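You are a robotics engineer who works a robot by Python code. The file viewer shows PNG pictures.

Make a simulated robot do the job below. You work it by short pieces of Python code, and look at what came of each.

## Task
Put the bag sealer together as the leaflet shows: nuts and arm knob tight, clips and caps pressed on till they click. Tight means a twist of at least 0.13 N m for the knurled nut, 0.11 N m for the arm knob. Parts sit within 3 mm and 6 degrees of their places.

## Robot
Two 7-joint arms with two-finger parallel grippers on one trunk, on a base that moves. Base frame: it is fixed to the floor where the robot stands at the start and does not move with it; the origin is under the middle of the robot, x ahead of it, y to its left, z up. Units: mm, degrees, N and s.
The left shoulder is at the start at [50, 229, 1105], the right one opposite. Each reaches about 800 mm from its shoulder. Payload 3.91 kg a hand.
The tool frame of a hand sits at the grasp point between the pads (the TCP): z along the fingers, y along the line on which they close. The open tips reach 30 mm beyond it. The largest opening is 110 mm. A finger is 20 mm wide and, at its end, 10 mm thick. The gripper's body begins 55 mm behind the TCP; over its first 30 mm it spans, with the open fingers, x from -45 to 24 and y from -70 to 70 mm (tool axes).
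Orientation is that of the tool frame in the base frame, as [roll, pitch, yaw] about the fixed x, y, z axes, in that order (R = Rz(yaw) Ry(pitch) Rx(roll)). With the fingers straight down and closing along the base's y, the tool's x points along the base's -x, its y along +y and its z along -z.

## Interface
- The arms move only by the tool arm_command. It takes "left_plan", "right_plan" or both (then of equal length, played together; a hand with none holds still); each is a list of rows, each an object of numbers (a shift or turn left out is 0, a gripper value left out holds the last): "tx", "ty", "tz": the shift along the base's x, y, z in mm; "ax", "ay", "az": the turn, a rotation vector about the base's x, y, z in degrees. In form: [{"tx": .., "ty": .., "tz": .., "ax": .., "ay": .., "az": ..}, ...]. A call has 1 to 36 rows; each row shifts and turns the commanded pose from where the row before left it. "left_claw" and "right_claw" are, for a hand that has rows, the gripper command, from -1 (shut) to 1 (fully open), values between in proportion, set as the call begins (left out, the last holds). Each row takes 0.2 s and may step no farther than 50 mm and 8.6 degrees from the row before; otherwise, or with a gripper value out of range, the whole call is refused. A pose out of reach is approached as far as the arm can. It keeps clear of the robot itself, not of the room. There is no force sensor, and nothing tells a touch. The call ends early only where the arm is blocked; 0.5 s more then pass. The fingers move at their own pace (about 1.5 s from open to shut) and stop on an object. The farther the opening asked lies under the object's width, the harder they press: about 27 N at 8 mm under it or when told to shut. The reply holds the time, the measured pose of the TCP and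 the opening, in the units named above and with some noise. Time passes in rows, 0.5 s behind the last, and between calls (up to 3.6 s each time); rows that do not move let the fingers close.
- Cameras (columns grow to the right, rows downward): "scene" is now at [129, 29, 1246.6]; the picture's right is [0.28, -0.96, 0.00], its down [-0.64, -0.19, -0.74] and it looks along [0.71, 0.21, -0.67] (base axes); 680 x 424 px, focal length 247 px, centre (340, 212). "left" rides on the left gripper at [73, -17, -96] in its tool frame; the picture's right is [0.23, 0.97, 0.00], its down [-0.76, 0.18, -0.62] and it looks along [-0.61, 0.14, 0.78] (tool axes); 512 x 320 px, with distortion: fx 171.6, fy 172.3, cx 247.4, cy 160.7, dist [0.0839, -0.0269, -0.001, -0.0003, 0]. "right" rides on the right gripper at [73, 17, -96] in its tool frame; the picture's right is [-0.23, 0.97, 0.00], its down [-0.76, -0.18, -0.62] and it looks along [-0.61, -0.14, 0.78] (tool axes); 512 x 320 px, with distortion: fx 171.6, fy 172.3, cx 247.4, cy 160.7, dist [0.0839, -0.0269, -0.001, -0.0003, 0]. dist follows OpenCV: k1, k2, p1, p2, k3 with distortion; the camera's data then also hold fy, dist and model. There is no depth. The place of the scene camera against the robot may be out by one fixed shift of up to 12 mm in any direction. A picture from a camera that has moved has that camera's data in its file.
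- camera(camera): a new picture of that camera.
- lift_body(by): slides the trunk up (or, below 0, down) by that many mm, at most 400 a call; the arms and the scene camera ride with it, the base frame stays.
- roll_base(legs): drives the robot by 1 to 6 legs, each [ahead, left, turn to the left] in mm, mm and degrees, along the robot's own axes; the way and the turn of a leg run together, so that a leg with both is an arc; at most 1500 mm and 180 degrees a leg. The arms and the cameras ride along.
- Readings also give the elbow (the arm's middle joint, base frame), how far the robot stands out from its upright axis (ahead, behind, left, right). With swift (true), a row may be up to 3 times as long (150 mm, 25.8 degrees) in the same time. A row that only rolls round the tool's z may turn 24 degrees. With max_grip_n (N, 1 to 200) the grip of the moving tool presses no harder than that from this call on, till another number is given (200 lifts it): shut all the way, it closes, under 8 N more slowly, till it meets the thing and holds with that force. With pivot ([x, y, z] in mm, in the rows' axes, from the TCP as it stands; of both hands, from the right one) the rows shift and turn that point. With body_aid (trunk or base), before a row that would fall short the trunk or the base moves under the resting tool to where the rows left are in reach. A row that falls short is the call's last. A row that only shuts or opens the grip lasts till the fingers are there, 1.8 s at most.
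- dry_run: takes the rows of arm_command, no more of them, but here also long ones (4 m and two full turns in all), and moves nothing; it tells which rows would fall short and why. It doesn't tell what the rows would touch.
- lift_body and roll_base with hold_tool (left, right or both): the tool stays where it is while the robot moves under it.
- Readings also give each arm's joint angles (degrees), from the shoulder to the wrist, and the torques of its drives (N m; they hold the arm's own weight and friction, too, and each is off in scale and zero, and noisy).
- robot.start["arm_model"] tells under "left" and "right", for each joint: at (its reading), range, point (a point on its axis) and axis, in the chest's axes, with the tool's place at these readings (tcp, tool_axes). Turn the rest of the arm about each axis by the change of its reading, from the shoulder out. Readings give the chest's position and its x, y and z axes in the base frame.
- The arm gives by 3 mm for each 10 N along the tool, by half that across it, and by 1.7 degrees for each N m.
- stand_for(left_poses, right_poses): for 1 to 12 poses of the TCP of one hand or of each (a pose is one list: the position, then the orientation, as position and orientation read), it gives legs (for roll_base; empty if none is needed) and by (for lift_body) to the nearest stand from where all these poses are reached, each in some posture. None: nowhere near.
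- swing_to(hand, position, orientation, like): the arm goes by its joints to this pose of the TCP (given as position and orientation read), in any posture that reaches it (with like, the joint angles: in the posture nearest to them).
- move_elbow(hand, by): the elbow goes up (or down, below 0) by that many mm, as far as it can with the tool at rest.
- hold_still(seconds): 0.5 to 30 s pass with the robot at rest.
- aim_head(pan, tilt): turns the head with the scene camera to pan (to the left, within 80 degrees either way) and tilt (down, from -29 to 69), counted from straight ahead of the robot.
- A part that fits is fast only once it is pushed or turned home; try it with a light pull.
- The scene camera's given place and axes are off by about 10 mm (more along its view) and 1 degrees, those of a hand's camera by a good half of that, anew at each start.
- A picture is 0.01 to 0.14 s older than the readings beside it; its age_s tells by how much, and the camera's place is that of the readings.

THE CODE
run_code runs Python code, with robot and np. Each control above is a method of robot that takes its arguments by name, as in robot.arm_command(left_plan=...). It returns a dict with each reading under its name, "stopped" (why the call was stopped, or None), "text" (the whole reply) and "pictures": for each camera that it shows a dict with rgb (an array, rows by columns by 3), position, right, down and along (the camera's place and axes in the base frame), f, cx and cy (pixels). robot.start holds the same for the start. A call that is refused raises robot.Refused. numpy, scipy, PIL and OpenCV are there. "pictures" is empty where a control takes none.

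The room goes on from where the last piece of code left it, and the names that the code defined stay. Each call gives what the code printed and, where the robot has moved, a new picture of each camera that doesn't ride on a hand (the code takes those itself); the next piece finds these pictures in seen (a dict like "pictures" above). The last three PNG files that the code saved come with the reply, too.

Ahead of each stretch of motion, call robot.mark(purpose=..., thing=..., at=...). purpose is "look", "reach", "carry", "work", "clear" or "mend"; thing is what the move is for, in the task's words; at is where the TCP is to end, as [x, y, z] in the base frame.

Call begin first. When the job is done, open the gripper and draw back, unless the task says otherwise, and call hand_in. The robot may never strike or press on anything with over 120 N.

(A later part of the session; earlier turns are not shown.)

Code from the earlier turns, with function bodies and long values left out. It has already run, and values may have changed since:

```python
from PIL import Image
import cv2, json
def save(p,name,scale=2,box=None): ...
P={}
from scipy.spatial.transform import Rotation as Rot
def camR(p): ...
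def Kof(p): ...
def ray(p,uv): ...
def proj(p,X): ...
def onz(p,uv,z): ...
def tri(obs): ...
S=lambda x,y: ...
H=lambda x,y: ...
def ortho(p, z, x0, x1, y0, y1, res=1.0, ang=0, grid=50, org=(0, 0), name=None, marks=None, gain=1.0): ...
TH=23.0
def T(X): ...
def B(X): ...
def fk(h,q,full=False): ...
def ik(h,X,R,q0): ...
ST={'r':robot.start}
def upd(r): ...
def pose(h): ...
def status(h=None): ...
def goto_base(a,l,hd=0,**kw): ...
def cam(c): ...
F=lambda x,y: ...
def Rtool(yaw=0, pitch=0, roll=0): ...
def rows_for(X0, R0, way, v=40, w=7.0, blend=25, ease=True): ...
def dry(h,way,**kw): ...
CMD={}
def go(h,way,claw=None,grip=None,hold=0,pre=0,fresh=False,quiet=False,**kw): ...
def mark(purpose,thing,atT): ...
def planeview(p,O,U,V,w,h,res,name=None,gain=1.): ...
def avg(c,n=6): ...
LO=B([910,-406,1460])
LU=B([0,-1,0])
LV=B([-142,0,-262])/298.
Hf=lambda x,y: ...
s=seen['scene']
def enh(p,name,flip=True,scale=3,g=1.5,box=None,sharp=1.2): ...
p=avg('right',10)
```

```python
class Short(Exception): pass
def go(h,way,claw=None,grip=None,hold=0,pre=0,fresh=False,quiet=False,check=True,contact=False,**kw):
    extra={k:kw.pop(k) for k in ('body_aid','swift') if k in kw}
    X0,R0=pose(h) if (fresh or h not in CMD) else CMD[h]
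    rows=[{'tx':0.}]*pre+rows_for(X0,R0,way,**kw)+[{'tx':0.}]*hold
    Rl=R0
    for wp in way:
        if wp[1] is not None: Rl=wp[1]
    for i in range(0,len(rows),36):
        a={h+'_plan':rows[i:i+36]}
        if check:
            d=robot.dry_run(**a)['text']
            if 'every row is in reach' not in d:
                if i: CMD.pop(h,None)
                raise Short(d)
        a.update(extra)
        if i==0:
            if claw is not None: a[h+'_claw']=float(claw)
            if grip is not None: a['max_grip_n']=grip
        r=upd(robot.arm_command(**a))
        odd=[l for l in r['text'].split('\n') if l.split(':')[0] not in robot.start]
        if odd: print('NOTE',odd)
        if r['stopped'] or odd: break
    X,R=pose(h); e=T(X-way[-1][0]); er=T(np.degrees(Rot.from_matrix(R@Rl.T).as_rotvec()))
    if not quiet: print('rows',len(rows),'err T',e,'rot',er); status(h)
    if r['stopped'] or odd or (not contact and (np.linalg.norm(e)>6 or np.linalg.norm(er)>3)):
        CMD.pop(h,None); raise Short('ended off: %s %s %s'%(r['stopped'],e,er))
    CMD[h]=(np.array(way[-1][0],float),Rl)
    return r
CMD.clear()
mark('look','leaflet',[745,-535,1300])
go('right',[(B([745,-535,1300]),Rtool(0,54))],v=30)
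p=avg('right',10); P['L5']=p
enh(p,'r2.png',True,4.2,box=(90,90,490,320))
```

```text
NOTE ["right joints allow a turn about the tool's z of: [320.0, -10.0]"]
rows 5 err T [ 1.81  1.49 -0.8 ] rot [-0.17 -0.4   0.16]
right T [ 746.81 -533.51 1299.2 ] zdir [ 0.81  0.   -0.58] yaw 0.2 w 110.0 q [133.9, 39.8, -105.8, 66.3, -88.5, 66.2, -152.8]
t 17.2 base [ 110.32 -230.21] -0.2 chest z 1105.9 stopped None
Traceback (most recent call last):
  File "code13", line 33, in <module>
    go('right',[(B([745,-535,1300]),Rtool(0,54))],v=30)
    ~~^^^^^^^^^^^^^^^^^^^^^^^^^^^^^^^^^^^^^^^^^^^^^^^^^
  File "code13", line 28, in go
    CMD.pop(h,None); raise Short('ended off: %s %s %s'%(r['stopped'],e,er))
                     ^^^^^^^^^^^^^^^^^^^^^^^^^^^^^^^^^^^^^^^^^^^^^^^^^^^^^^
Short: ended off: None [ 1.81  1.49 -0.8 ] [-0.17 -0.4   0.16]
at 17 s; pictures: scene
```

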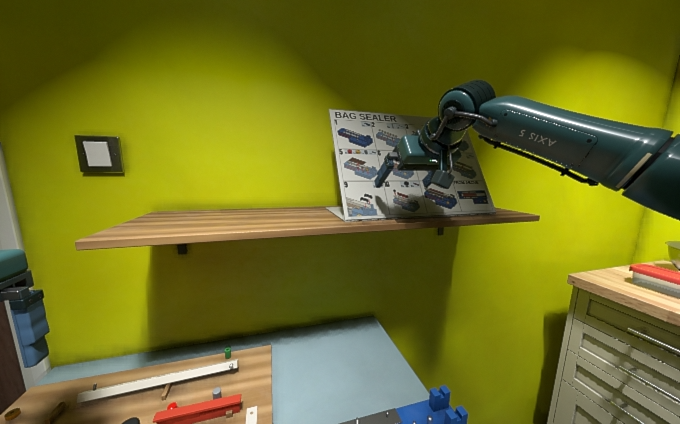

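```python
def go(h,way,claw=None,grip=None,hold=0,pre=0,fresh=False,quiet=False,check=True,contact=False,**kw):
    extra={k:kw.pop(k) for k in ('body_aid','swift') if k in kw}
    X0,R0=pose(h) if (fresh or h not in CMD) else CMD[h]
    rows=[{'tx':0.}]*pre+rows_for(X0,R0,way,**kw)+[{'tx':0.}]*hold
    Rl=R0
    for wp in way:
        if wp[1] is not None: Rl=wp[1]
    for i in range(0,len(rows),36):
        a={h+'_plan':rows[i:i+36]}
        if check:
            d=robot.dry_run(**a)['text']
            if 'every row is in reach' not in d:
                if i: CMD.pop(h,None)
                raise Short(d)
        a.update(extra)
        if i==0:
            if claw is not None: a[h+'_claw']=float(claw)
            if grip is not None: a['max_grip_n']=grip
        r=upd(robot.arm_command(**a))
        odd=[l for l in r['text'].split('\n') if l.split(':')[0] not in robot.start and 'joints allow a turn' not in l]
        if odd: print('NOTE',odd)
        bad=r['stopped'] or any('short' in l for l in odd)
        if bad: break
    X,R=pose(h); e=T(X-way[-1][0]); er=T(np.degrees(Rot.from_matrix(R@Rl.T).as_rotvec()))
    if not quiet: print('rows',len(rows),'err T',e,'rot',er); status(h)
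    if bad or (not contact and (np.linalg.norm(e)>6 or np.linalg.norm(er)>3)):
        CMD.pop(h,None); raise Short('ended off: %s %s %s'%(r['stopped'],e,er))
    CMD[h]=(np.array(way[-1][0],float),Rl)
    return r
p=avg('right',10); P['L5']=p
enh(p,'r2.png',True,4.2,box=(90,90,512,320))
```

```text
at 17 s; pictures: r2.png
```

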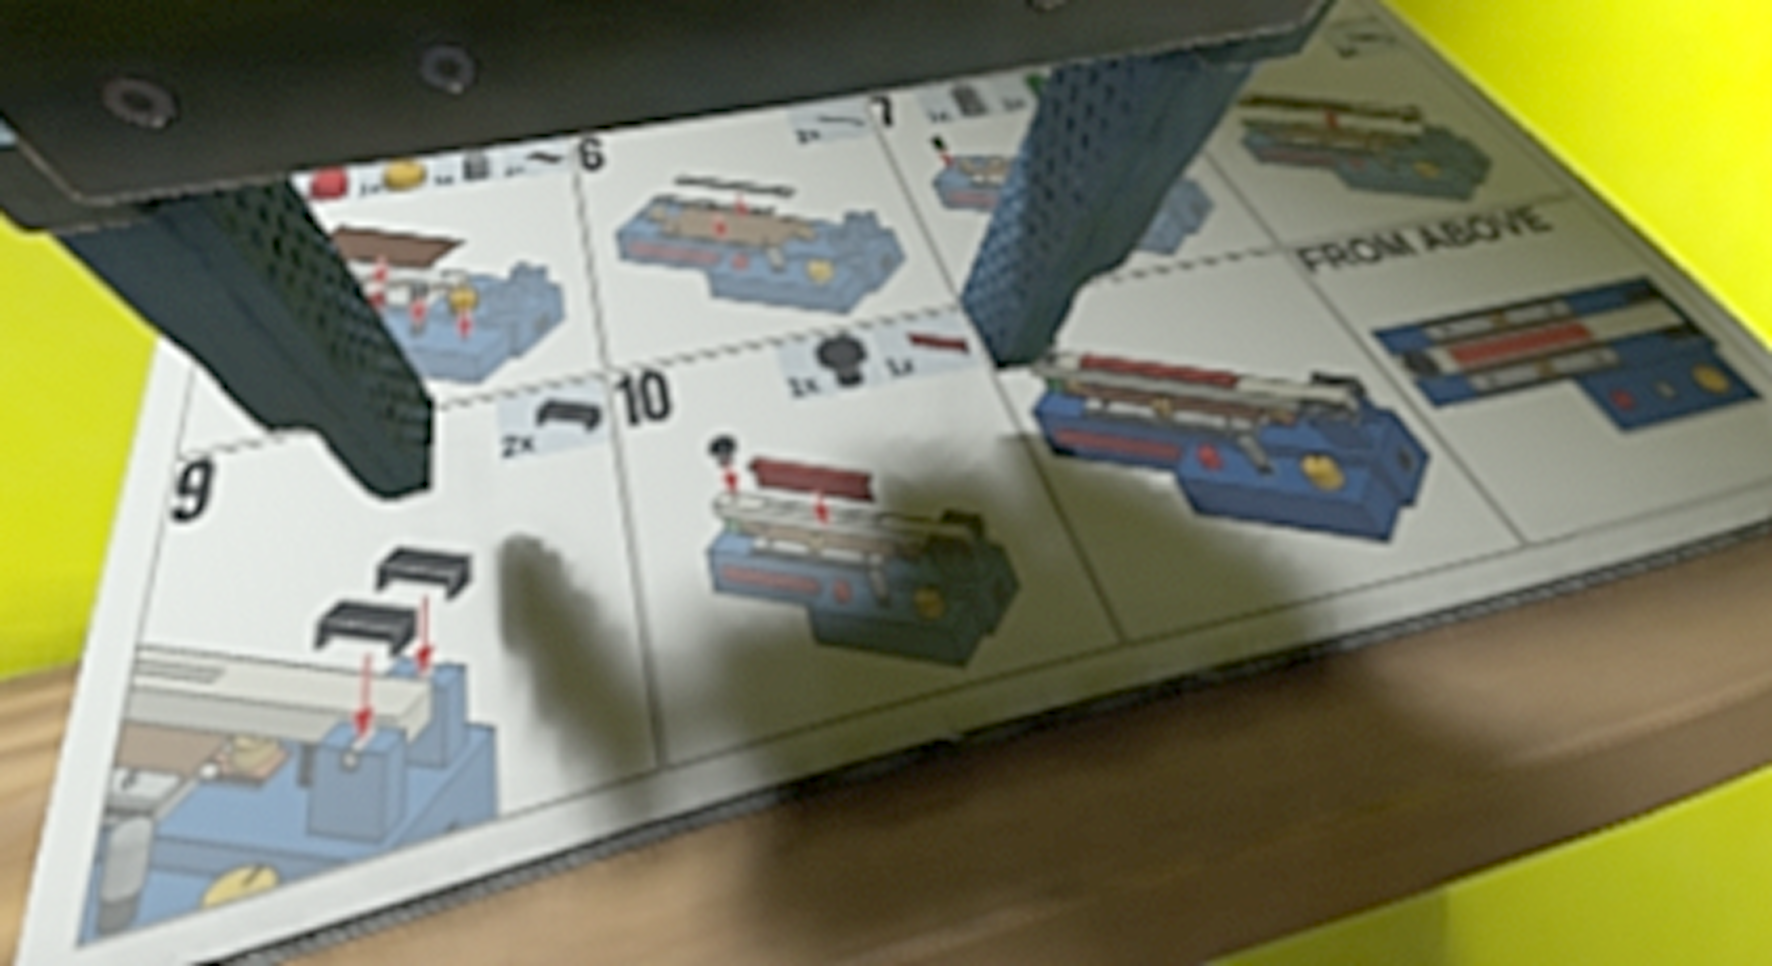

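```python
def pv(key,u0,v0,w,h,res,name,g=1.4):
    p=dict(P[key]); a=p['rgb'].astype(np.float32); p['rgb']=a+1.5*(a-cv2.GaussianBlur(a,(0,0),1.0))
    im=planeview(p,LO+u0*LU+v0*LV,LU,LV,w,h,res).astype(np.float32)
    im=(np.clip(im/np.percentile(im,99),0,1)**(1/g)*255).astype(np.uint8); Image.fromarray(im).save(name)
pv('L5',195,185,220,110,0.14,'a.png')
pv('L5',-10,190,220,110,0.14,'b.png')
pv('L3',195,100,220,105,0.14,'c.png')
```

```text
at 17 s; pictures: a.png, b.png, c.png
```

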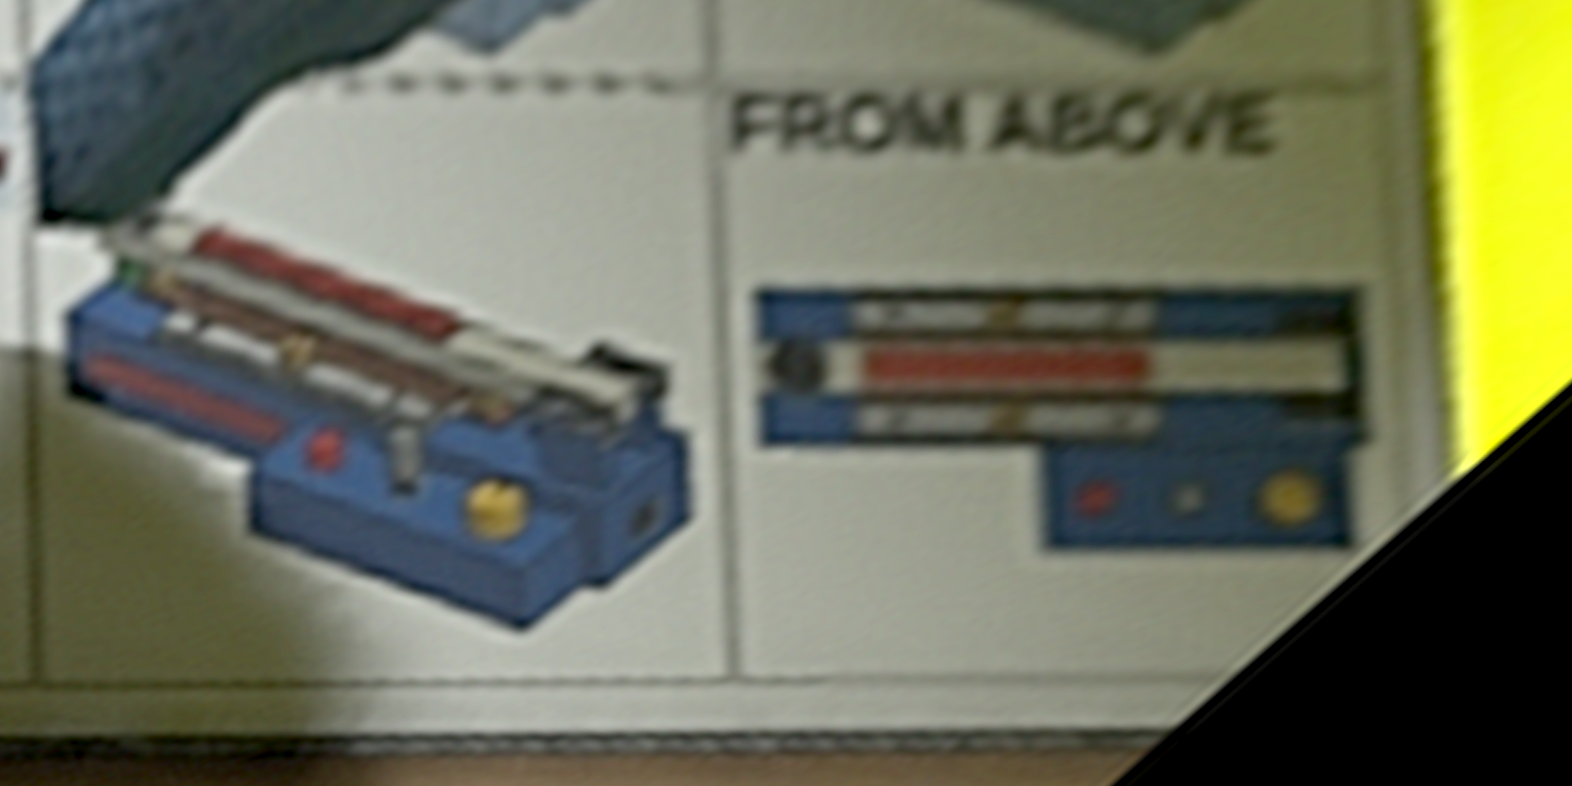

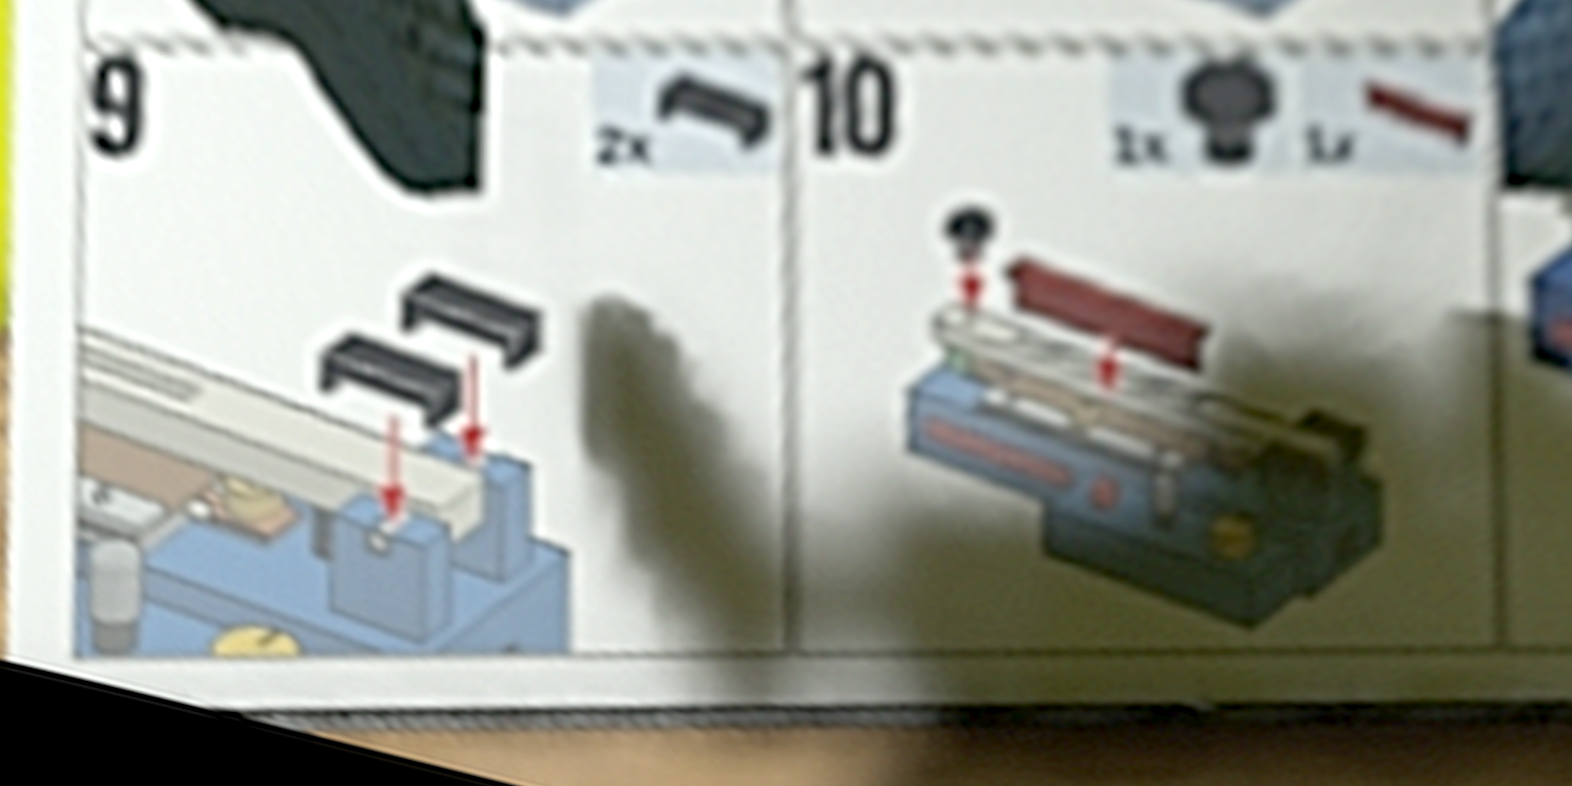

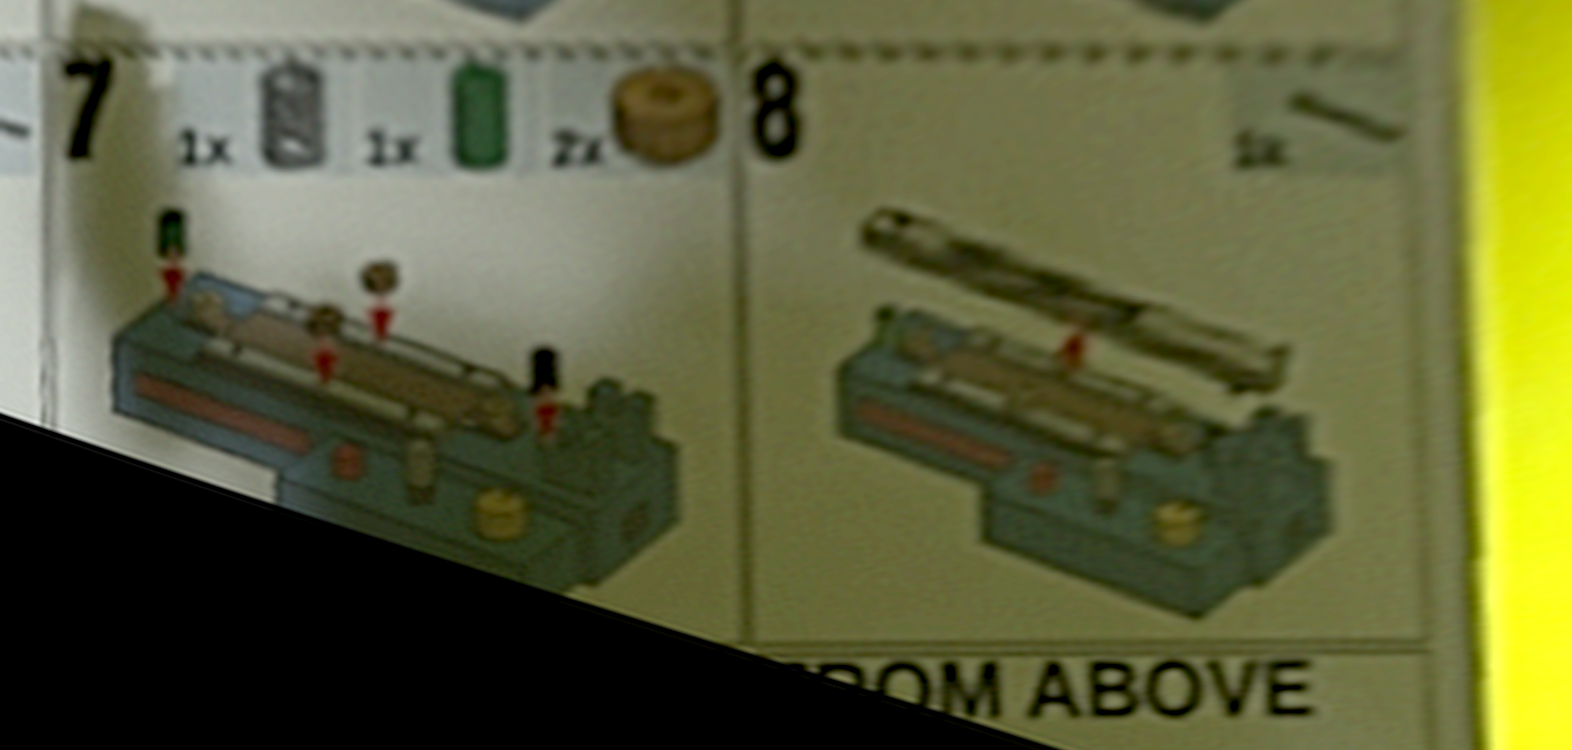

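```python
def P6(Xt,R): return [float(v) for v in np.r_[B(Xt),Rot.from_matrix(R).as_euler('xyz',degrees=True)]]
def stand(**kw):
    r=robot.stand_for(**kw); x,y,h=ST['r']['robot x, y, heading']
    out=[]
    for lg in (r['legs'] or []):
        an=np.radians(h+lg[2]/2); k=np.sinc(np.radians(lg[2]/2)/np.pi)
        x+=k*(np.cos(an)*lg[0]-np.sin(an)*lg[1]); y+=k*(np.sin(an)*lg[0]+np.cos(an)*lg[1]); h+=lg[2]
    print(r['legs'],r['by'],'->',T([x,y,0])[:2],round(h-TH,1))
for a in (760,800,850,880,930):
    print(a,end=' '); stand(right_poses=[P6([a,-125,825],Rtool(0))])
for a in (800,870):
    print(a,end=' '); stand(left_poses=[P6([a,285,825],Rtool(0))])
```

```text
760 [[0.0, 0.0, 60.0]] 0.0 -> [ 110.32 -230.21] 59.8
800 [[0.0, 75.0, 0.0], [0.0, 0.0, 60.0]] 0.0 -> [ 110.58 -155.21] 59.8
850 [[0.0, 150.0, 0.0], [0.0, 0.0, 60.0]] -100.0 -> [110.84 -80.21] 59.8
880 [[0.0, 150.0, 0.0], [0.0, 0.0, 60.0]] -100.0 -> [110.84 -80.21] 59.8
930 None None -> [ 110.32 -230.21] -0.2
800 [[0.0, 300.0, 0.0], [0.0, 0.0, -60.0]] -100.0 -> [111.37  69.79] -60.2
870 [[0.0, 375.0, 0.0], [0.0, 0.0, -60.0]] -100.0 -> [111.63 144.79] -60.2
at 17 s; pictures: scene
```

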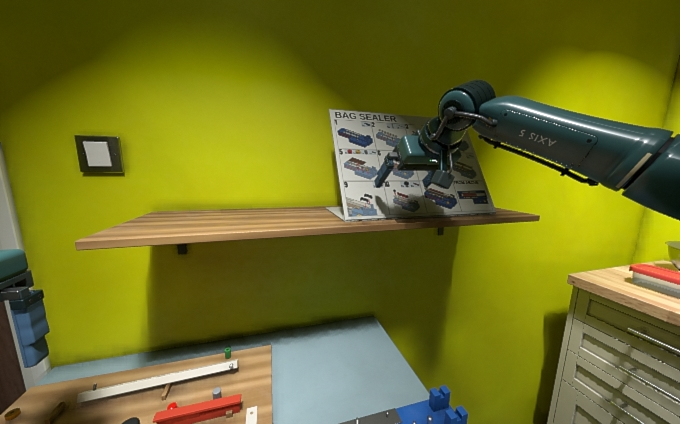

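```python
for z in (50,200,350):
    print(z,[onz(P['right'],(u,0),z)[:2] for u in (0,60,120,180,240,300,360,420)])
def chest_of(a,l,hd,z):
    return B([a,l,z]),Rot.from_euler('z',TH+hd,degrees=True).as_matrix()
def ikT(h,st,Xt,R,q0):
    c,Rc=chest_of(*st); return ik(h,Rc.T@(B(Xt)-c),Rc.T@R,np.array(q0,float))
targets={'sealL':(600,-280,880),'sealR':(600,-545,900),'ctl':(520,-540,870),'fuse':(545,-130,830),'green':(925,-125,830),'arm':(875,0,835),'spring':(745,210,830),'nutfar':(865,285,822),'clipL':(500,265,825),'wire':(645,140,830)}
for st in [(110,-60,45,1030),(110,-60,60,1030),(110,0,60,1030),(110,-30,75,1030)]:
    c,Rc=chest_of(*st); sh=T(c+Rc@[50,-229,0]); print(st,'shoulder',sh)
    for k,X in targets.items():
        q,e=ikT('right',st,X,Rtool(0),[80,30,-70,70,-70,90,-100])
        el=T(c+Rc@fk('right',q,True)[2][3])
        print('  ',k,'d %.0f'%np.linalg.norm(np.array(X)+[0,0,190]-sh),'e %.1f'%e,q.round(0),'elbow',el.round(0))
```

```text
50 [array([  -17.63, -1238.17]), array([  76.82, -927.15]), array([ 143.34, -637.89]), array([ 205.47, -349.13]), array([270.3, -58.3]), array([339.73, 231.74]), array([411.56, 518.38]), array([481.05, 804.75])]
200 [array([   27.11, -1087.53]), array([ 109.75, -815.44]), array([ 167.94, -562.38]), array([ 222.29, -309.76]), array([279.01, -55.32]), array([339.75, 198.43]), array([402.59, 449.19]), array([463.38, 699.72])]
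350 [array([  71.86, -936.9 ]), array([ 142.67, -703.73]), array([ 192.54, -486.87]), array([ 239.12, -270.38]), array([287.72, -52.34]), array([339.77, 165.11]), array([393.63, 380.  ]), array([445.72, 594.69])]
(110, -60, 45, 1030) shoulder [ 307.28 -186.57 1030.  ]
   sealL d 310 e 0.0 [  84.  125.  -78.  127.  -83.   93. -133.] elbow [ 383. -487. 1052.]
   sealR d 467 e 46.7 [  87.  139.  -80.   97.  -90.   98. -172.] elbow [ 303. -497. 1043.]
   ctl d 414 e 56.6 [  97.  147.  -83.  105.  -95.  105. -172.] elbow [ 263. -493. 1004.]
   fuse d 245 e 0.0 [ 74. 100. -78. 140. -91.  86. -94.] elbow [ 504. -427. 1043.]
   green d 621 e 8.0 [  89.   43.  -88.    8.  -91.   88. -170.] elbow [ 616. -156. 1025.]
   arm d 598 e 0.0 [  88.   42.  -86.   32.  -93.   90. -146.] elbow [ 616. -153. 1024.]
   spring d 591 e 0.0 [  88.   21.  -88.   37.  -92.   90. -119.] elbow [ 583.  -43. 1022.]
   nutfar d 731 e 100.9 [  88.    8.  -89.    8.  -92.   78. -136.] elbow [ 544.   14. 1021.]
   clipL d 491 e 0.0 [ 85.  18. -86.  81. -95.  92. -72.] elbow [ 573.  -27. 1007.]
   wire d 470 e 0.0 [ 83.  43. -82.  87. -95.  93. -92.] elbow [ 616. -159. 1004.]
(110, -60, 60, 1030) shoulder [ 333.32 -131.2  1030.  ]
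   sealL d 308 e 5.3 [ 110.  147.  -82.  126.  -93.  115. -142.] elbow [ 376. -428.  948.]
   sealR d 496 e 101.1 [  97.  147.  -75.   86. -101.  112. -172.] elbow [ 369. -439. 1007.]
   ctl d 450 e 128.9 [  31.  147. -123.  112.  -67.   22. -172.] elbow [ 423. -342. 1240.]
   fuse d 212 e 12.5 [  90.  129.  -93.  144.  -91.   89. -105.] elbow [ 462. -414. 1028.]
   green d 592 e 0.0 [  81.   77.  -78.   37.  -94.   90. -161.] elbow [ 635. -205. 1020.]
   arm d 557 e 0.0 [  81.   74.  -77.   56.  -94.   92. -138.] elbow [ 639. -186. 1017.]
   spring d 535 e 0.0 [  84.   52.  -81.   65.  -95.   92. -107.] elbow [ 637.  -71. 1011.]
   nutfar d 675 e 54.2 [  88.   26.  -90.    8.  -89.   83. -138.] elbow [ 578.   60. 1021.]
   clipL d 430 e 0.0 [ 81.  40. -81.  98. -96.  94. -63.] elbow [618. -11. 996.]
   wire d 413 e 0.0 [ 77.  69. -76. 102. -94.  93. -87.] elbow [ 642. -160. 1006.]
(110, 0, 60, 1030) shoulder [ 333.32  -71.2  1030.  ]
   sealL d 341 e 29.9 [ 107.  147.  -80.  115.  -95.  115. -154.] elbow [ 374. -372.  962.]
   sealR d 547 e 136.7 [  82.  147.  -86.   79.  -93.   95. -172.] elbow [ 371. -378. 1066.]
   ctl d 505 e 148.6 [  36.  147. -127.  105.  -71.   23. -172.] elbow [ 412. -299. 1226.]
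   fuse d 220 e 5.8 [  79.  145.  -90.  144.  -89.   79. -121.] elbow [ 383. -374. 1077.]
   green d 594 e 0.0 [  79.   82.  -77.   35.  -92.   90. -168.] elbow [ 628. -170. 1022.]
   arm d 546 e 0.0 [  77.   82.  -75.   61.  -92.   91. -142.] elbow [ 627. -171. 1021.]
   spring d 499 e 0.0 [  80.   64.  -78.   78.  -95.   93. -106.] elbow [ 643.  -73. 1008.]
   nutfar d 640 e 24.4 [  88.   30.  -90.    8.  -89.   86. -142.] elbow [ 591.  102. 1021.]
   clipL d 376 e 0.0 [ 79.  50. -79. 112. -96.  95. -60.] elbow [634.  -3. 991.]
   wire d 377 e 0.0 [ 75.  80. -75. 111. -92.  91. -89.] elbow [ 631. -160. 1016.]
(110, -30, 75, 1030) shoulder [ 344.14  -40.97 1030.  ]
   sealL d 352 e 121.2 [  98.  147.  -79.   96.  -95.  115. -157.] elbow [ 459. -328.  997.]
   sealR d 568 e 182.5 [  40.  147. -136.   92.  -62.   29. -172.] elbow [ 473. -256. 1214.]
   ctl d 530 e 0.0 [ -66.   62. -135.   67.  -70. -107. -103.] elbow [ 565. -254.  979.]
   fuse d 220 e 41.3 [   5.  147.  -98.  144.  -30.    3. -172.] elbow [ 517. -112. 1278.]
   green d 587 e 0.0 [  74.  103.  -87.   40.  -78.   85. -168.] elbow [ 628. -166. 1044.]
   arm d 532 e 0.0 [  73.  103.  -81.   66.  -84.   85. -142.] elbow [ 627. -168. 1048.]
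   spring d 473 e 0.0 [  75.   85.  -75.   86.  -91.   90. -104.] elbow [ 653.  -76. 1023.]
   nutfar d 615 e 2.8 [  88.   47.  -88.    8.  -90.   88. -144.] elbow [ 607.  124. 1021.]
   clipL d 344 e 0.0 [ 75.  70. -76. 119. -94.  93. -56.] elbow [ 650.    5. 1002.]
   wire d 351 e 0.0 [ 74. 102. -79. 117. -89.  85. -89.] elbow [ 631. -159. 1045.]
at 17 s; pictures: none, as the robot has not moved
```

```python
mark('clear','leaflet',[440,-330,1060])
go('right',[(B([580,-470,1260]),Rtool(-35,25)),(B([440,-330,1060]),Rtool(-90,0))],blend=100,v=45,w=8)
p=avg('right',4); P['b1']=p
enh(p,'r.png',False,3,g=2.0)
upd(robot.aim_head(pan=65,tilt=30))
p=cam('scene'); P['s4']=p; enh(p,'s.png',False,2.3,g=1.8,sharp=0)
```

```text
rows 15 err T [-1.01  0.59 -0.7 ] rot [0.3 0.3 0.1]
right T [ 438.99 -329.41 1059.3 ] zdir [-0.01  0.01 -1.  ] yaw -89.9 w 110.0 q [141.5, 31.6, -116.1, 120.1, -49.6, 75.2, -17.2]
t 20.6 base [ 110.32 -230.21] -0.2 chest z 1105.4 stopped None
at 23 s; pictures: scene, r.png, s.png
```

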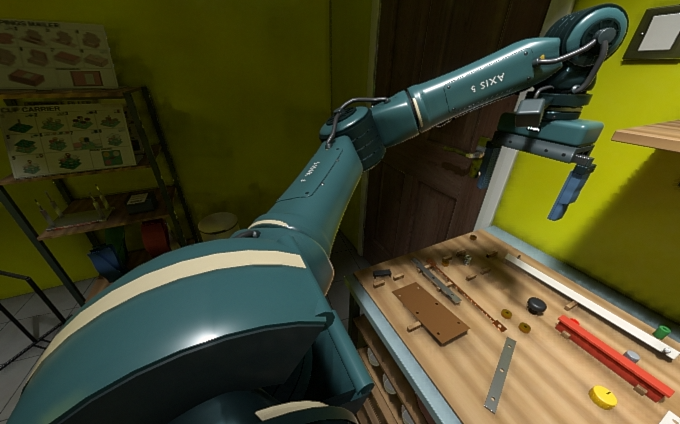

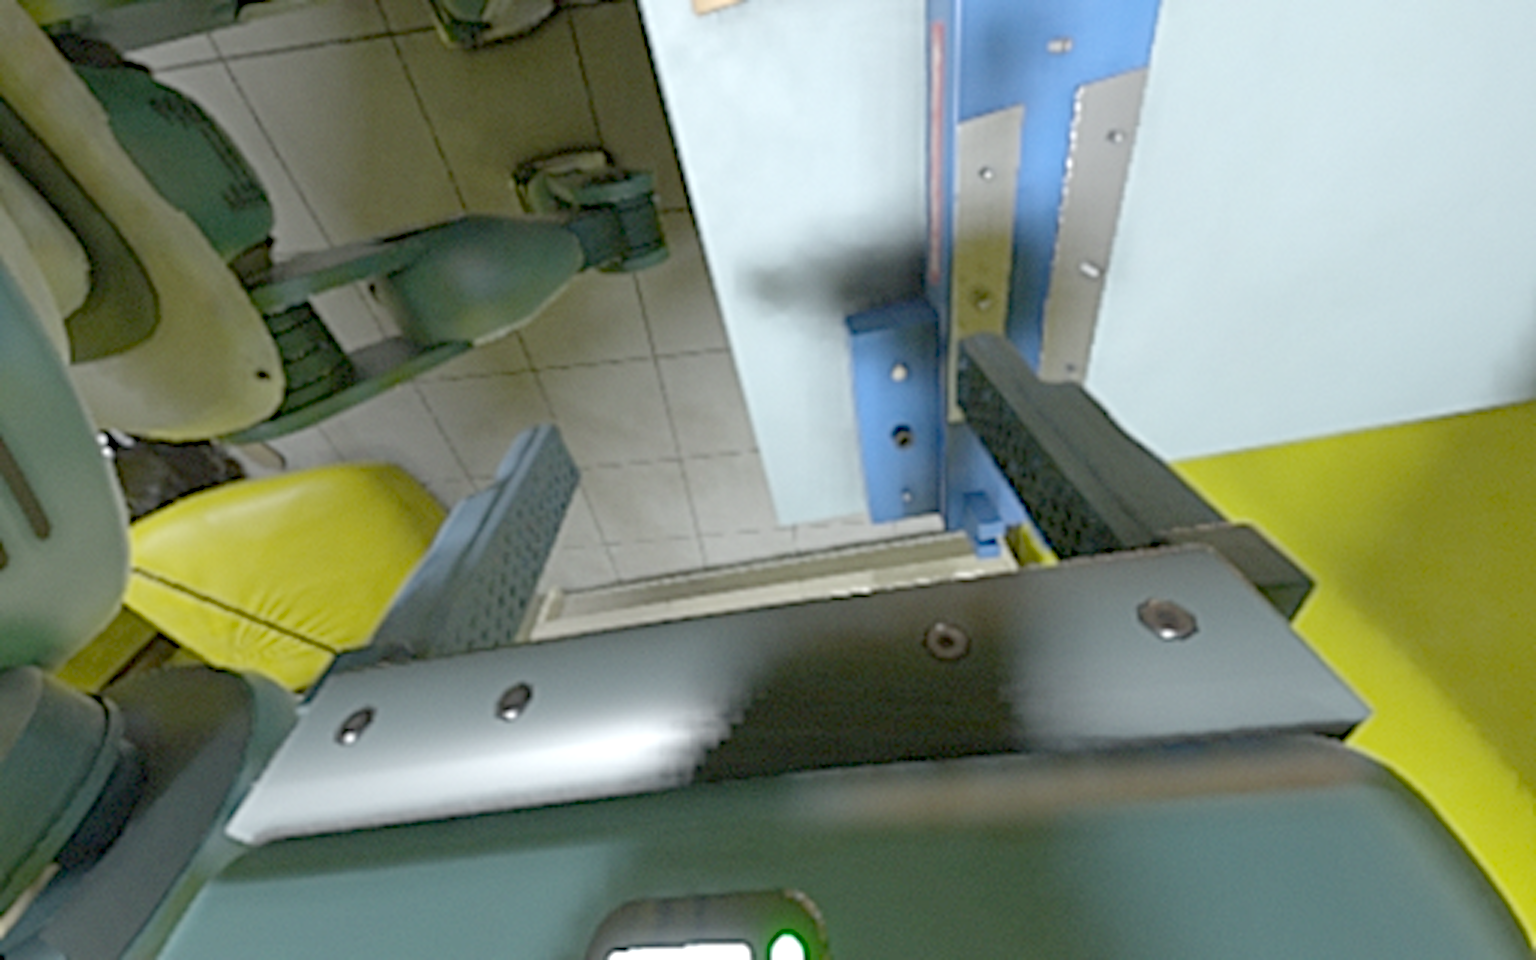

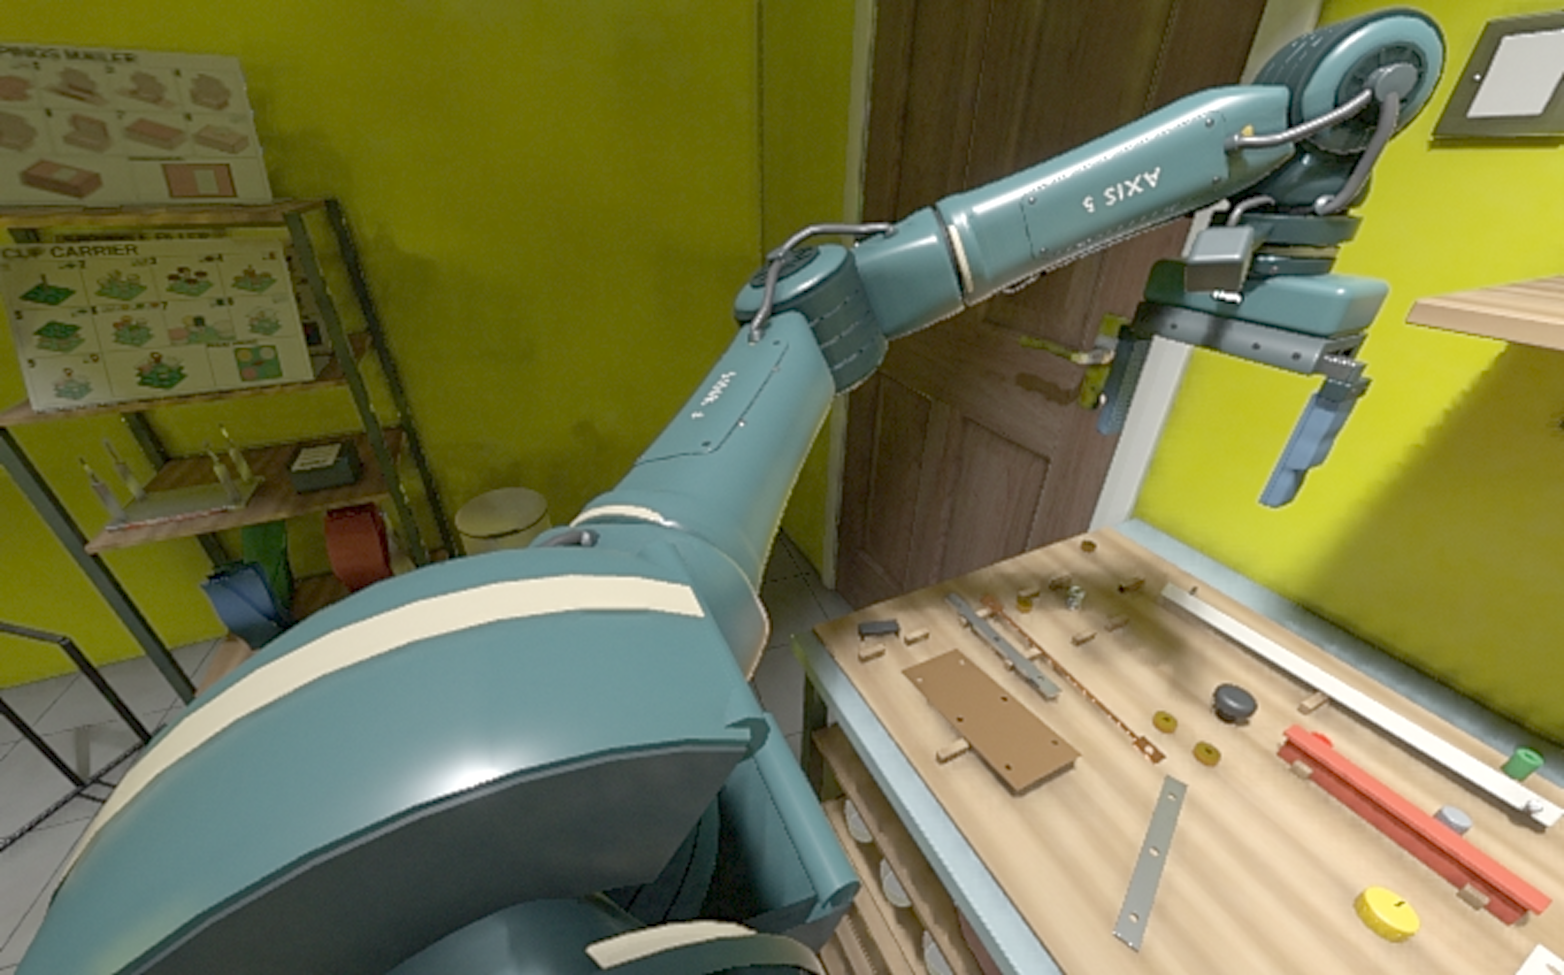

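```python
p=P['b1']
for nm,uv in dict(toe=(612,160),heel=(515,180),knee=(668,255),knee2=(655,175),hip=(300,360),pelvis=(285,400)).items():
    print(nm,[T(onz(p,H(*uv),z))[:2] for z in (0,100,300,450,700,850)])
print(T(onz(p,H(640,0),786)),T(onz(p,H(778,523),786)))
targets={'sealL':(600,-275,880),'sealR':(600,-555,920),'ctl':(520,-540,870),'fuse':(545,-130,830),'mica':(640,-200,820),'green':(925,-125,830),'arm':(875,0,835),'spring':(745,210,830),'nut3':(685,230,822),'nutfar':(865,285,822),'clipL':(500,265,825),'bar':(605,195,830)}
def survey(st,yaw=-90):
    c,Rc=chest_of(*st); sh=T(c+Rc@[50,-229,0]); print(st,'shoulder',sh)
    for k,X in targets.items():
        q,e=ikT('right',st,X,Rtool(yaw),[100,60,-90,80,-80,85,-20])
        el=T(c+Rc@fk('right',q,True)[2][3])
        print('  ',k,'d %.0f'%np.linalg.norm(np.array(X)+[0,0,190]-sh),'e %.1f'%e,q.round(0),'elbow',el.round(0))
survey((130,-90,45,1105)); survey((150,-80,35,1105))
```

```text
toe [array([ 179.05, -338.82]), array([ 203.06, -331.65]), array([ 251.08, -317.31]), array([ 287.1 , -306.56]), array([ 347.12, -288.64]), array([ 383.13, -277.89])]
heel [array([ -13.61, -330.06]), array([  27.07, -323.65]), array([ 108.44, -310.83]), array([ 169.47, -301.22]), array([ 271.18, -285.19]), array([ 332.21, -275.58])]
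knee [array([ 228.34, -516.69]), array([ 248.09, -494.13]), array([ 287.57, -449.  ]), array([ 317.19, -415.16]), array([ 366.55, -358.75]), array([ 396.16, -324.91])]
knee2 [array([ 249.61, -378.24]), array([ 267.52, -367.66]), array([ 303.32, -346.5 ]), array([ 330.17, -330.63]), array([ 374.93, -304.18]), array([ 401.78, -288.31])]
hip [array([-676.4 , -559.23]), array([-578.35, -532.99]), array([-382.25, -480.5 ]), array([-235.18, -441.13]), array([   9.94, -375.52]), array([ 157.02, -336.15])]
pelvis [array([-787.93, -641.53]), array([-680.23, -608.16]), array([-464.82, -541.43]), array([-303.27, -491.37]), array([ -34.02, -407.96]), array([ 127.54, -357.91])]
[ 408.37 -222.87  786.  ] [ 410.29 -594.54  786.  ]
(130, -90, 45, 1105) shoulder [ 327.28 -216.57 1105.  ]
   sealL d 281 e 0.0 [ 89. 121. -97. 133. -95.  83. -33.] elbow [ 420. -513. 1106.]
   sealR d 435 e 0.0 [ 90. 144. -89.  97. -90.  91. -92.] elbow [ 301. -526. 1107.]
   ctl d 379 e 0.0 [  42.  147. -109.  111.  -53.   38. -107.] elbow [ 337. -468. 1288.]
   fuse d 249 e 0.0 [  84.   89. -106.  139. -107.   76.    7.] elbow [ 562. -420. 1097.]
   mica d 327 e 0.0 [  85.  100. -105.  123. -100.   73.  -21.] elbow [ 520. -460. 1103.]
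   green d 611 e 0.0 [ 81.  42. -93.  13. -82.  81. -75.] elbow [ 634. -185. 1064.]
   arm d 594 e 0.0 [ 84.  40. -96.  35. -84.  80. -51.] elbow [ 633. -172. 1075.]
   spring d 603 e 0.0 [ 83.  12. -97.  26. -86.  81. -31.] elbow [ 576.  -34. 1067.]
   nut3 d 580 e 0.0 [ 84.  15. -98.  45. -87.  79. -16.] elbow [ 586.  -48. 1069.]
   nutfar d 741 e 110.5 [ 82.   6. -89.   8. -92.  71. -43.] elbow [ 552.   -7. 1063.]
   clipL d 519 e 0.0 [ 85.  10. -99.  71. -91.  79.  17.] elbow [ 567.  -22. 1075.]
   bar d 504 e 0.0 [ 86.  26. -99.  77. -91.  78.   6.] elbow [ 614.  -99. 1081.]
(150, -80, 35, 1105) shoulder [ 322.31 -238.91 1105.  ]
   sealL d 282 e 0.0 [ 90. 107. -98. 133. -95.  84. -29.] elbow [ 439. -527. 1102.]
   sealR d 421 e 0.0 [ 91. 133. -89. 101. -90.  91. -87.] elbow [ 299. -549. 1103.]
   ctl d 363 e 0.0 [ 86. 147. -99. 115. -92.  79. -87.] elbow [ 225. -534. 1118.]
   fuse d 262 e 0.0 [  84.   74. -104.  137. -106.   78.    9.] elbow [ 573. -421. 1089.]
   mica d 334 e 0.0 [  85.   86. -104.  121. -101.   74.  -18.] elbow [ 533. -467. 1097.]
   green d 619 e 6.7 [ 81.  28. -92.   8. -85.  81. -75.] elbow [ 625. -182. 1062.]
   arm d 607 e 0.0 [ 83.  22. -96.  21. -85.  81. -56.] elbow [ 617. -149. 1068.]
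   spring d 622 e 9.4 [ 82.  -8. -94.   8. -88.  81. -39.] elbow [ 533.  -15. 1062.]
   nut3 d 600 e 0.0 [ 83.  -3. -98.  30. -87.  80. -23.] elbow [ 553.  -35. 1063.]
   nutfar d 760 e 126.7 [ 82.  -5. -89.   8. -93.  70. -42.] elbow [ 544.  -25. 1063.]
   clipL d 542 e 0.0 [  84.   -5. -100.   63.  -91.   79.   13.] elbow [ 547.  -27. 1072.]
   bar d 525 e 0.0 [ 86.  12. -99.  69. -91.  79.   3.] elbow [ 599. -100. 1078.]
at 23 s; pictures: none, as the robot has not moved
```

```python
CAL={'right':np.zeros(6),'left':np.zeros(6),'scene':np.zeros(6)}
def cal(p,c=None,dp=None):
    nm=p.get('cam') or ('scene' if 'dist' not in p else 'right')
    c=CAL[nm] if c is None else c
    R=camR(p); q=dict(p); q['position']=np.array(p['position'])+R@c[:3]; R=R@Rot.from_rotvec(np.radians(c[3:6])).as_matrix()
    if dp is None: dp=p.get('dp')
    if dp is not None:
        q['position']=q['position']+dp[:3]; R=Rot.from_rotvec(np.radians(dp[3:6])).as_matrix()@R
    q['right'],q['down'],q['along']=R.T; q.pop('dp',None); return q
P['left']['cam']='left'; P['right']['cam']='right'
def handmask(width=110):
    m=np.ones((320,512),np.uint8)
    cv2.fillPoly(m,[np.array([(70,275),(105,215),(400,178),(445,185),(512,230),(512,320),(0,320)])],0)
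    return m
def fingermask(p):
    # pixels free of the right hand, from the finger boxes in the tool frame
    st=p['st']; h=p['cam']; X=np.array(st[h+'_position']); R=Rot.from_euler('xyz',st[h+'_orientation'],degrees=True).as_matrix(); w=st[h+'_width']/2
    m=handmask()
    for sg in(1,-1):
        pts=[X+R@np.array([x,sg*(w+y),z]) for x in(-15,15) for y,z in((-5,34),(15,34),(-5,-50),(30,-50),(24,0))]
        uv=proj(cal(p),pts); cv2.fillConvexPoly(m,cv2.convexHull(uv.astype(np.int32)),0)
    return m
def rect(p,O,U,V,w,h,res):
    q=cal(p); us=np.arange(0,w,res);vs=np.arange(0,h,res);UU,VV=np.meshgrid(us,vs)
    W=(O+UU[...,None]*U+VV[...,None]*V).reshape(-1,3); uv=proj(q,W).reshape(UU.shape+(2,)).astype(np.float32)
    cc=((W-q['position'])@camR(q)); bad=((cc[:,2]<=0)|(np.hypot(cc[:,0],cc[:,1])>1.9*cc[:,2])).reshape(UU.shape); uv[bad]=-10
    g=np.log(p['rgb'].astype(np.float32).mean(2)+6)
    im=cv2.remap(g,uv[...,0],uv[...,1],cv2.INTER_CUBIC,borderMode=cv2.BORDER_REPLICATE)
    m=fingermask(p) if p.get('cam') in('right',) else np.ones(g.shape,np.uint8)
    m=cv2.remap(m,uv[...,0],uv[...,1],cv2.INTER_NEAREST)
    return im,m
def tracks_plane(keys,O,U,V,w,h,res=0.7,half=14,search=14,s1=1.5,s2=7,thr=0.85,N=150):
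    ims=[];ms=[]
    for k in keys:
        im,m=rect(P[k],O,U,V,w,h,res); im=cv2.GaussianBlur(im,(0,0),s1)-cv2.GaussianBlur(im,(0,0),s2); ims.append(im); ms.append(cv2.erode(m,np.ones((2*half+9,)*2,np.uint8),borderValue=0))
    out=[]; taken=np.ones_like(ms[0])
    for i,k in enumerate(keys):
        pts=cv2.goodFeaturesToTrack(ims[i],N,0.05,half*1.3,mask=ms[i]*taken,blockSize=half)
        if pts is None: continue
        for x,y in pts[:,0].astype(int):
            e=half+search
            if x<e or y<e or x>=ims[0].shape[1]-e-1 or y>=ims[0].shape[0]-e-1: continue
            tpl=ims[i][y-half:y+half+1,x-half:x+half+1]; obs=[(k,(x,y))]
            for j,kk in enumerate(keys):
                if j==i or not ms[j][y,x]: continue
                c=cv2.matchTemplate(ims[j][y-e:y+e+1,x-e:x+e+1],tpl,cv2.TM_CCOEFF_NORMED); _,mx,_,(cx,cy)=cv2.minMaxLoc(c)
                if mx<thr or min(cx,cy)==0 or max(cx,cy)==2*search: continue
                n=c[cy-1:cy+2,cx-1:cx+2]; g=np.array([n[1,2]-n[1,0],n[2,1]-n[0,1]])/2
                Hh=np.array([[n[1,2]-2*n[1,1]+n[1,0],(n[2,2]-n[2,0]-n[0,2]+n[0,0])/4],[0,n[2,1]-2*n[1,1]+n[0,1]]]); Hh[1,0]=Hh[0,1]
                ev=np.linalg.eigvalsh(-Hh)
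                if ev[0]<0.15*ev[1]: continue
                d=-np.linalg.solve(Hh,g); obs.append((kk,(x+cx-search+d[0],y+cy-search+d[1])))
            if len(obs)>1:
                out.append([(kk,proj(cal(P[kk]),O+xy[0]*res*U+xy[1]*res*V)[0]) for kk,xy in obs]); cv2.circle(taken,(int(x),int(y)),half,0,-1)
    return out
TL=tracks_plane(['L1','L2','L3','L4','L5'],LO-10*LU-10*LV,LU,LV,440,320)
print(len(TL),np.bincount([len(t) for t in TL]))
from scipy.sparse import lil_matrix
def bundle(tracks,cams=('right',),sp=0.3,sr=0.08,spx=0.25,extra=None,prior=(5,0.6),verbose=True,planes=None):
    keys=sorted({k for t in tracks for k,_ in t}); nc=len(cams); nk=len(keys); ki={k:i for i,k in enumerate(keys)}
    cn=lambda k:P[k].get('cam','scene')
    ob={k:([],[]) for k in keys}
    for j,t in enumerate(tracks):
        for k,uv in t: ob[k][0].append(j); ob[k][1].append(uv)
    X0=np.array([tri([(cal(P[k]),uv) for k,uv in t])[0] for t in tracks])
    x0=np.r_[np.concatenate([CAL[c] for c in cams]),np.zeros(6*nk),X0.ravel()]; o1=6*nc; o2=o1+6*nk
    def f(x,split=False):
        C={c:x[6*i:6*i+6] for i,c in enumerate(cams)}; X=x[o2:].reshape(-1,3); r=[]
        for k in keys:
            q=cal(P[k],C.get(cn(k)),x[o1+6*ki[k]:o1+6*ki[k]+6]); r.append(((proj(q,X[ob[k][0]])-np.array(ob[k][1]))/spx).ravel())
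        if split: return r
        r=np.concatenate(r); r=np.sign(r)*np.sqrt(2*4*(np.sqrt(1+r*r/4)-1))
        r2=[(x[o1:o2].reshape(-1,6)/np.r_[[sp]*3,[sr]*3]).ravel(),(x[:o1].reshape(-1,6)/np.r_[[prior[0]]*3,[prior[1]]*3]).ravel()]
        if extra: r2.append(extra(C))
        return np.concatenate([r]+r2)
    m=len(f(x0)); Sp=lil_matrix((m,len(x0)),dtype=int); row=0
    for k in keys:
        for j in ob[k][0]:
            if cn(k) in cams: ci=cams.index(cn(k)); Sp[row:row+2,6*ci:6*ci+6]=1
            Sp[row:row+2,o1+6*ki[k]:o1+6*ki[k]+6]=1; Sp[row:row+2,o2+3*j:o2+3*j+3]=1; row+=2
    for i in range(6*nk): Sp[row,o1+i]=1; row+=1
    Sp[row:,:o1]=1
    from scipy.optimize._numdiff import approx_derivative,group_columns
    import scipy.sparse as sps, scipy.sparse.linalg as spl
    Sp=Sp.tocsr(); gr=group_columns(Sp); x=x0.copy(); lam=1e-6
    for it in range(15):
        r=f(x); J=approx_derivative(f,x,method='2-point',abs_step=1e-4,f0=r,sparsity=(Sp,gr)); A=(J.T@J).tocsc()
        while lam<1e4:
            dx=-spl.spsolve((A+lam*sps.diags(A.diagonal()+1e-6)).tocsc(),J.T@r)
            if (f(x+dx)**2).sum()<(r**2).sum(): lam=max(lam/10,1e-9); break
            lam*=10
        else: break
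        x=x+dx
        if np.abs(dx[:o2]).max()<2e-3: break
    E=np.zeros((len(x),o1));E[:o1]=np.eye(o1); cov=spl.splu((A+1e-9*sps.eye(len(x))).tocsc()).solve(E)[:o1]
    rs=f(x,True)
    if verbose:
        print('cal',x[:o1],'\n sd',np.sqrt(np.diag(cov)))
        for k,r in zip(keys,rs): print(k,len(r)//2,'px med %.2f rms %.2f'%(np.median(abs(r))*spx,np.sqrt((r**2).mean())*spx),x[o1+6*ki[k]:o1+6*ki[k]+6])
    return {c:x[6*i:6*i+6] for i,c in enumerate(cams)},{k:x[o1+6*ki[k]:o1+6*ki[k]+6] for k in keys},x[o2:].reshape(-1,3)
C,D,X=bundle(TL)
```

```text
121 [ 0  0 72 40  9]
cal [-3.98  0.98 -0.59 -0.79 -0.06  0.  ] 
 sd [3.28 1.38 1.5  0.26 0.2  0.16]
L1 93 px med 0.03 rms 0.06 [ 0.25  0.5   0.09 -0.05 -0.01  0.09]
L2 44 px med 0.02 rms 0.05 [ 0.29 -0.1   0.62  0.06 -0.09 -0.03]
L3 50 px med 0.02 rms 0.05 [-0.29 -0.   -0.76  0.02  0.17 -0.02]
L4 79 px med 0.04 rms 0.07 [-0.24 -0.08 -0.24 -0.04 -0.03  0.05]
L5 34 px med 0.03 rms 0.06 [-0.   -0.32  0.3   0.03 -0.06 -0.08]
at 23 s; pictures: none, as the robot has not moved
```

```python
CAL['right']=C['right'].copy()
mark('reach','stand for the fuse and the other parts',[446,3,1060])
r=goto_base(110,-75,30); CMD.clear(); status()
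upd(robot.aim_head(pan=-35,tilt=45))
p=avg('scene',4); P['s5']=p; enh(p,'s.png',False,2.5,g=1.3,sharp=0)
p=avg('right',4); P['a0']=p; enh(p,'r.png',False,3,g=1.3)
print(robot.camera(camera='right').keys())
```

```text
left T [ 373.28  443.29 1118.4 ] zdir [-0.  0. -1.] yaw 30.6 w 110.1 q [108.8, 48.8, -80.6, 79.9, -81.1, 115.2, -145.8]
right T [ 443.96    3.51 1060.3 ] zdir [-0.01  0.   -1.  ] yaw -59.5 w 110.0 q [141.5, 31.7, -116.1, 120.0, -49.6, 75.3, -17.3]
t 24.8 base [108.21 -77.  ] 30.7 chest z 1104.9 stopped None
dict_keys(['stopped', 'text', 'taken', 'pictures'])
at 27 s; pictures: scene, s.png, r.png
```

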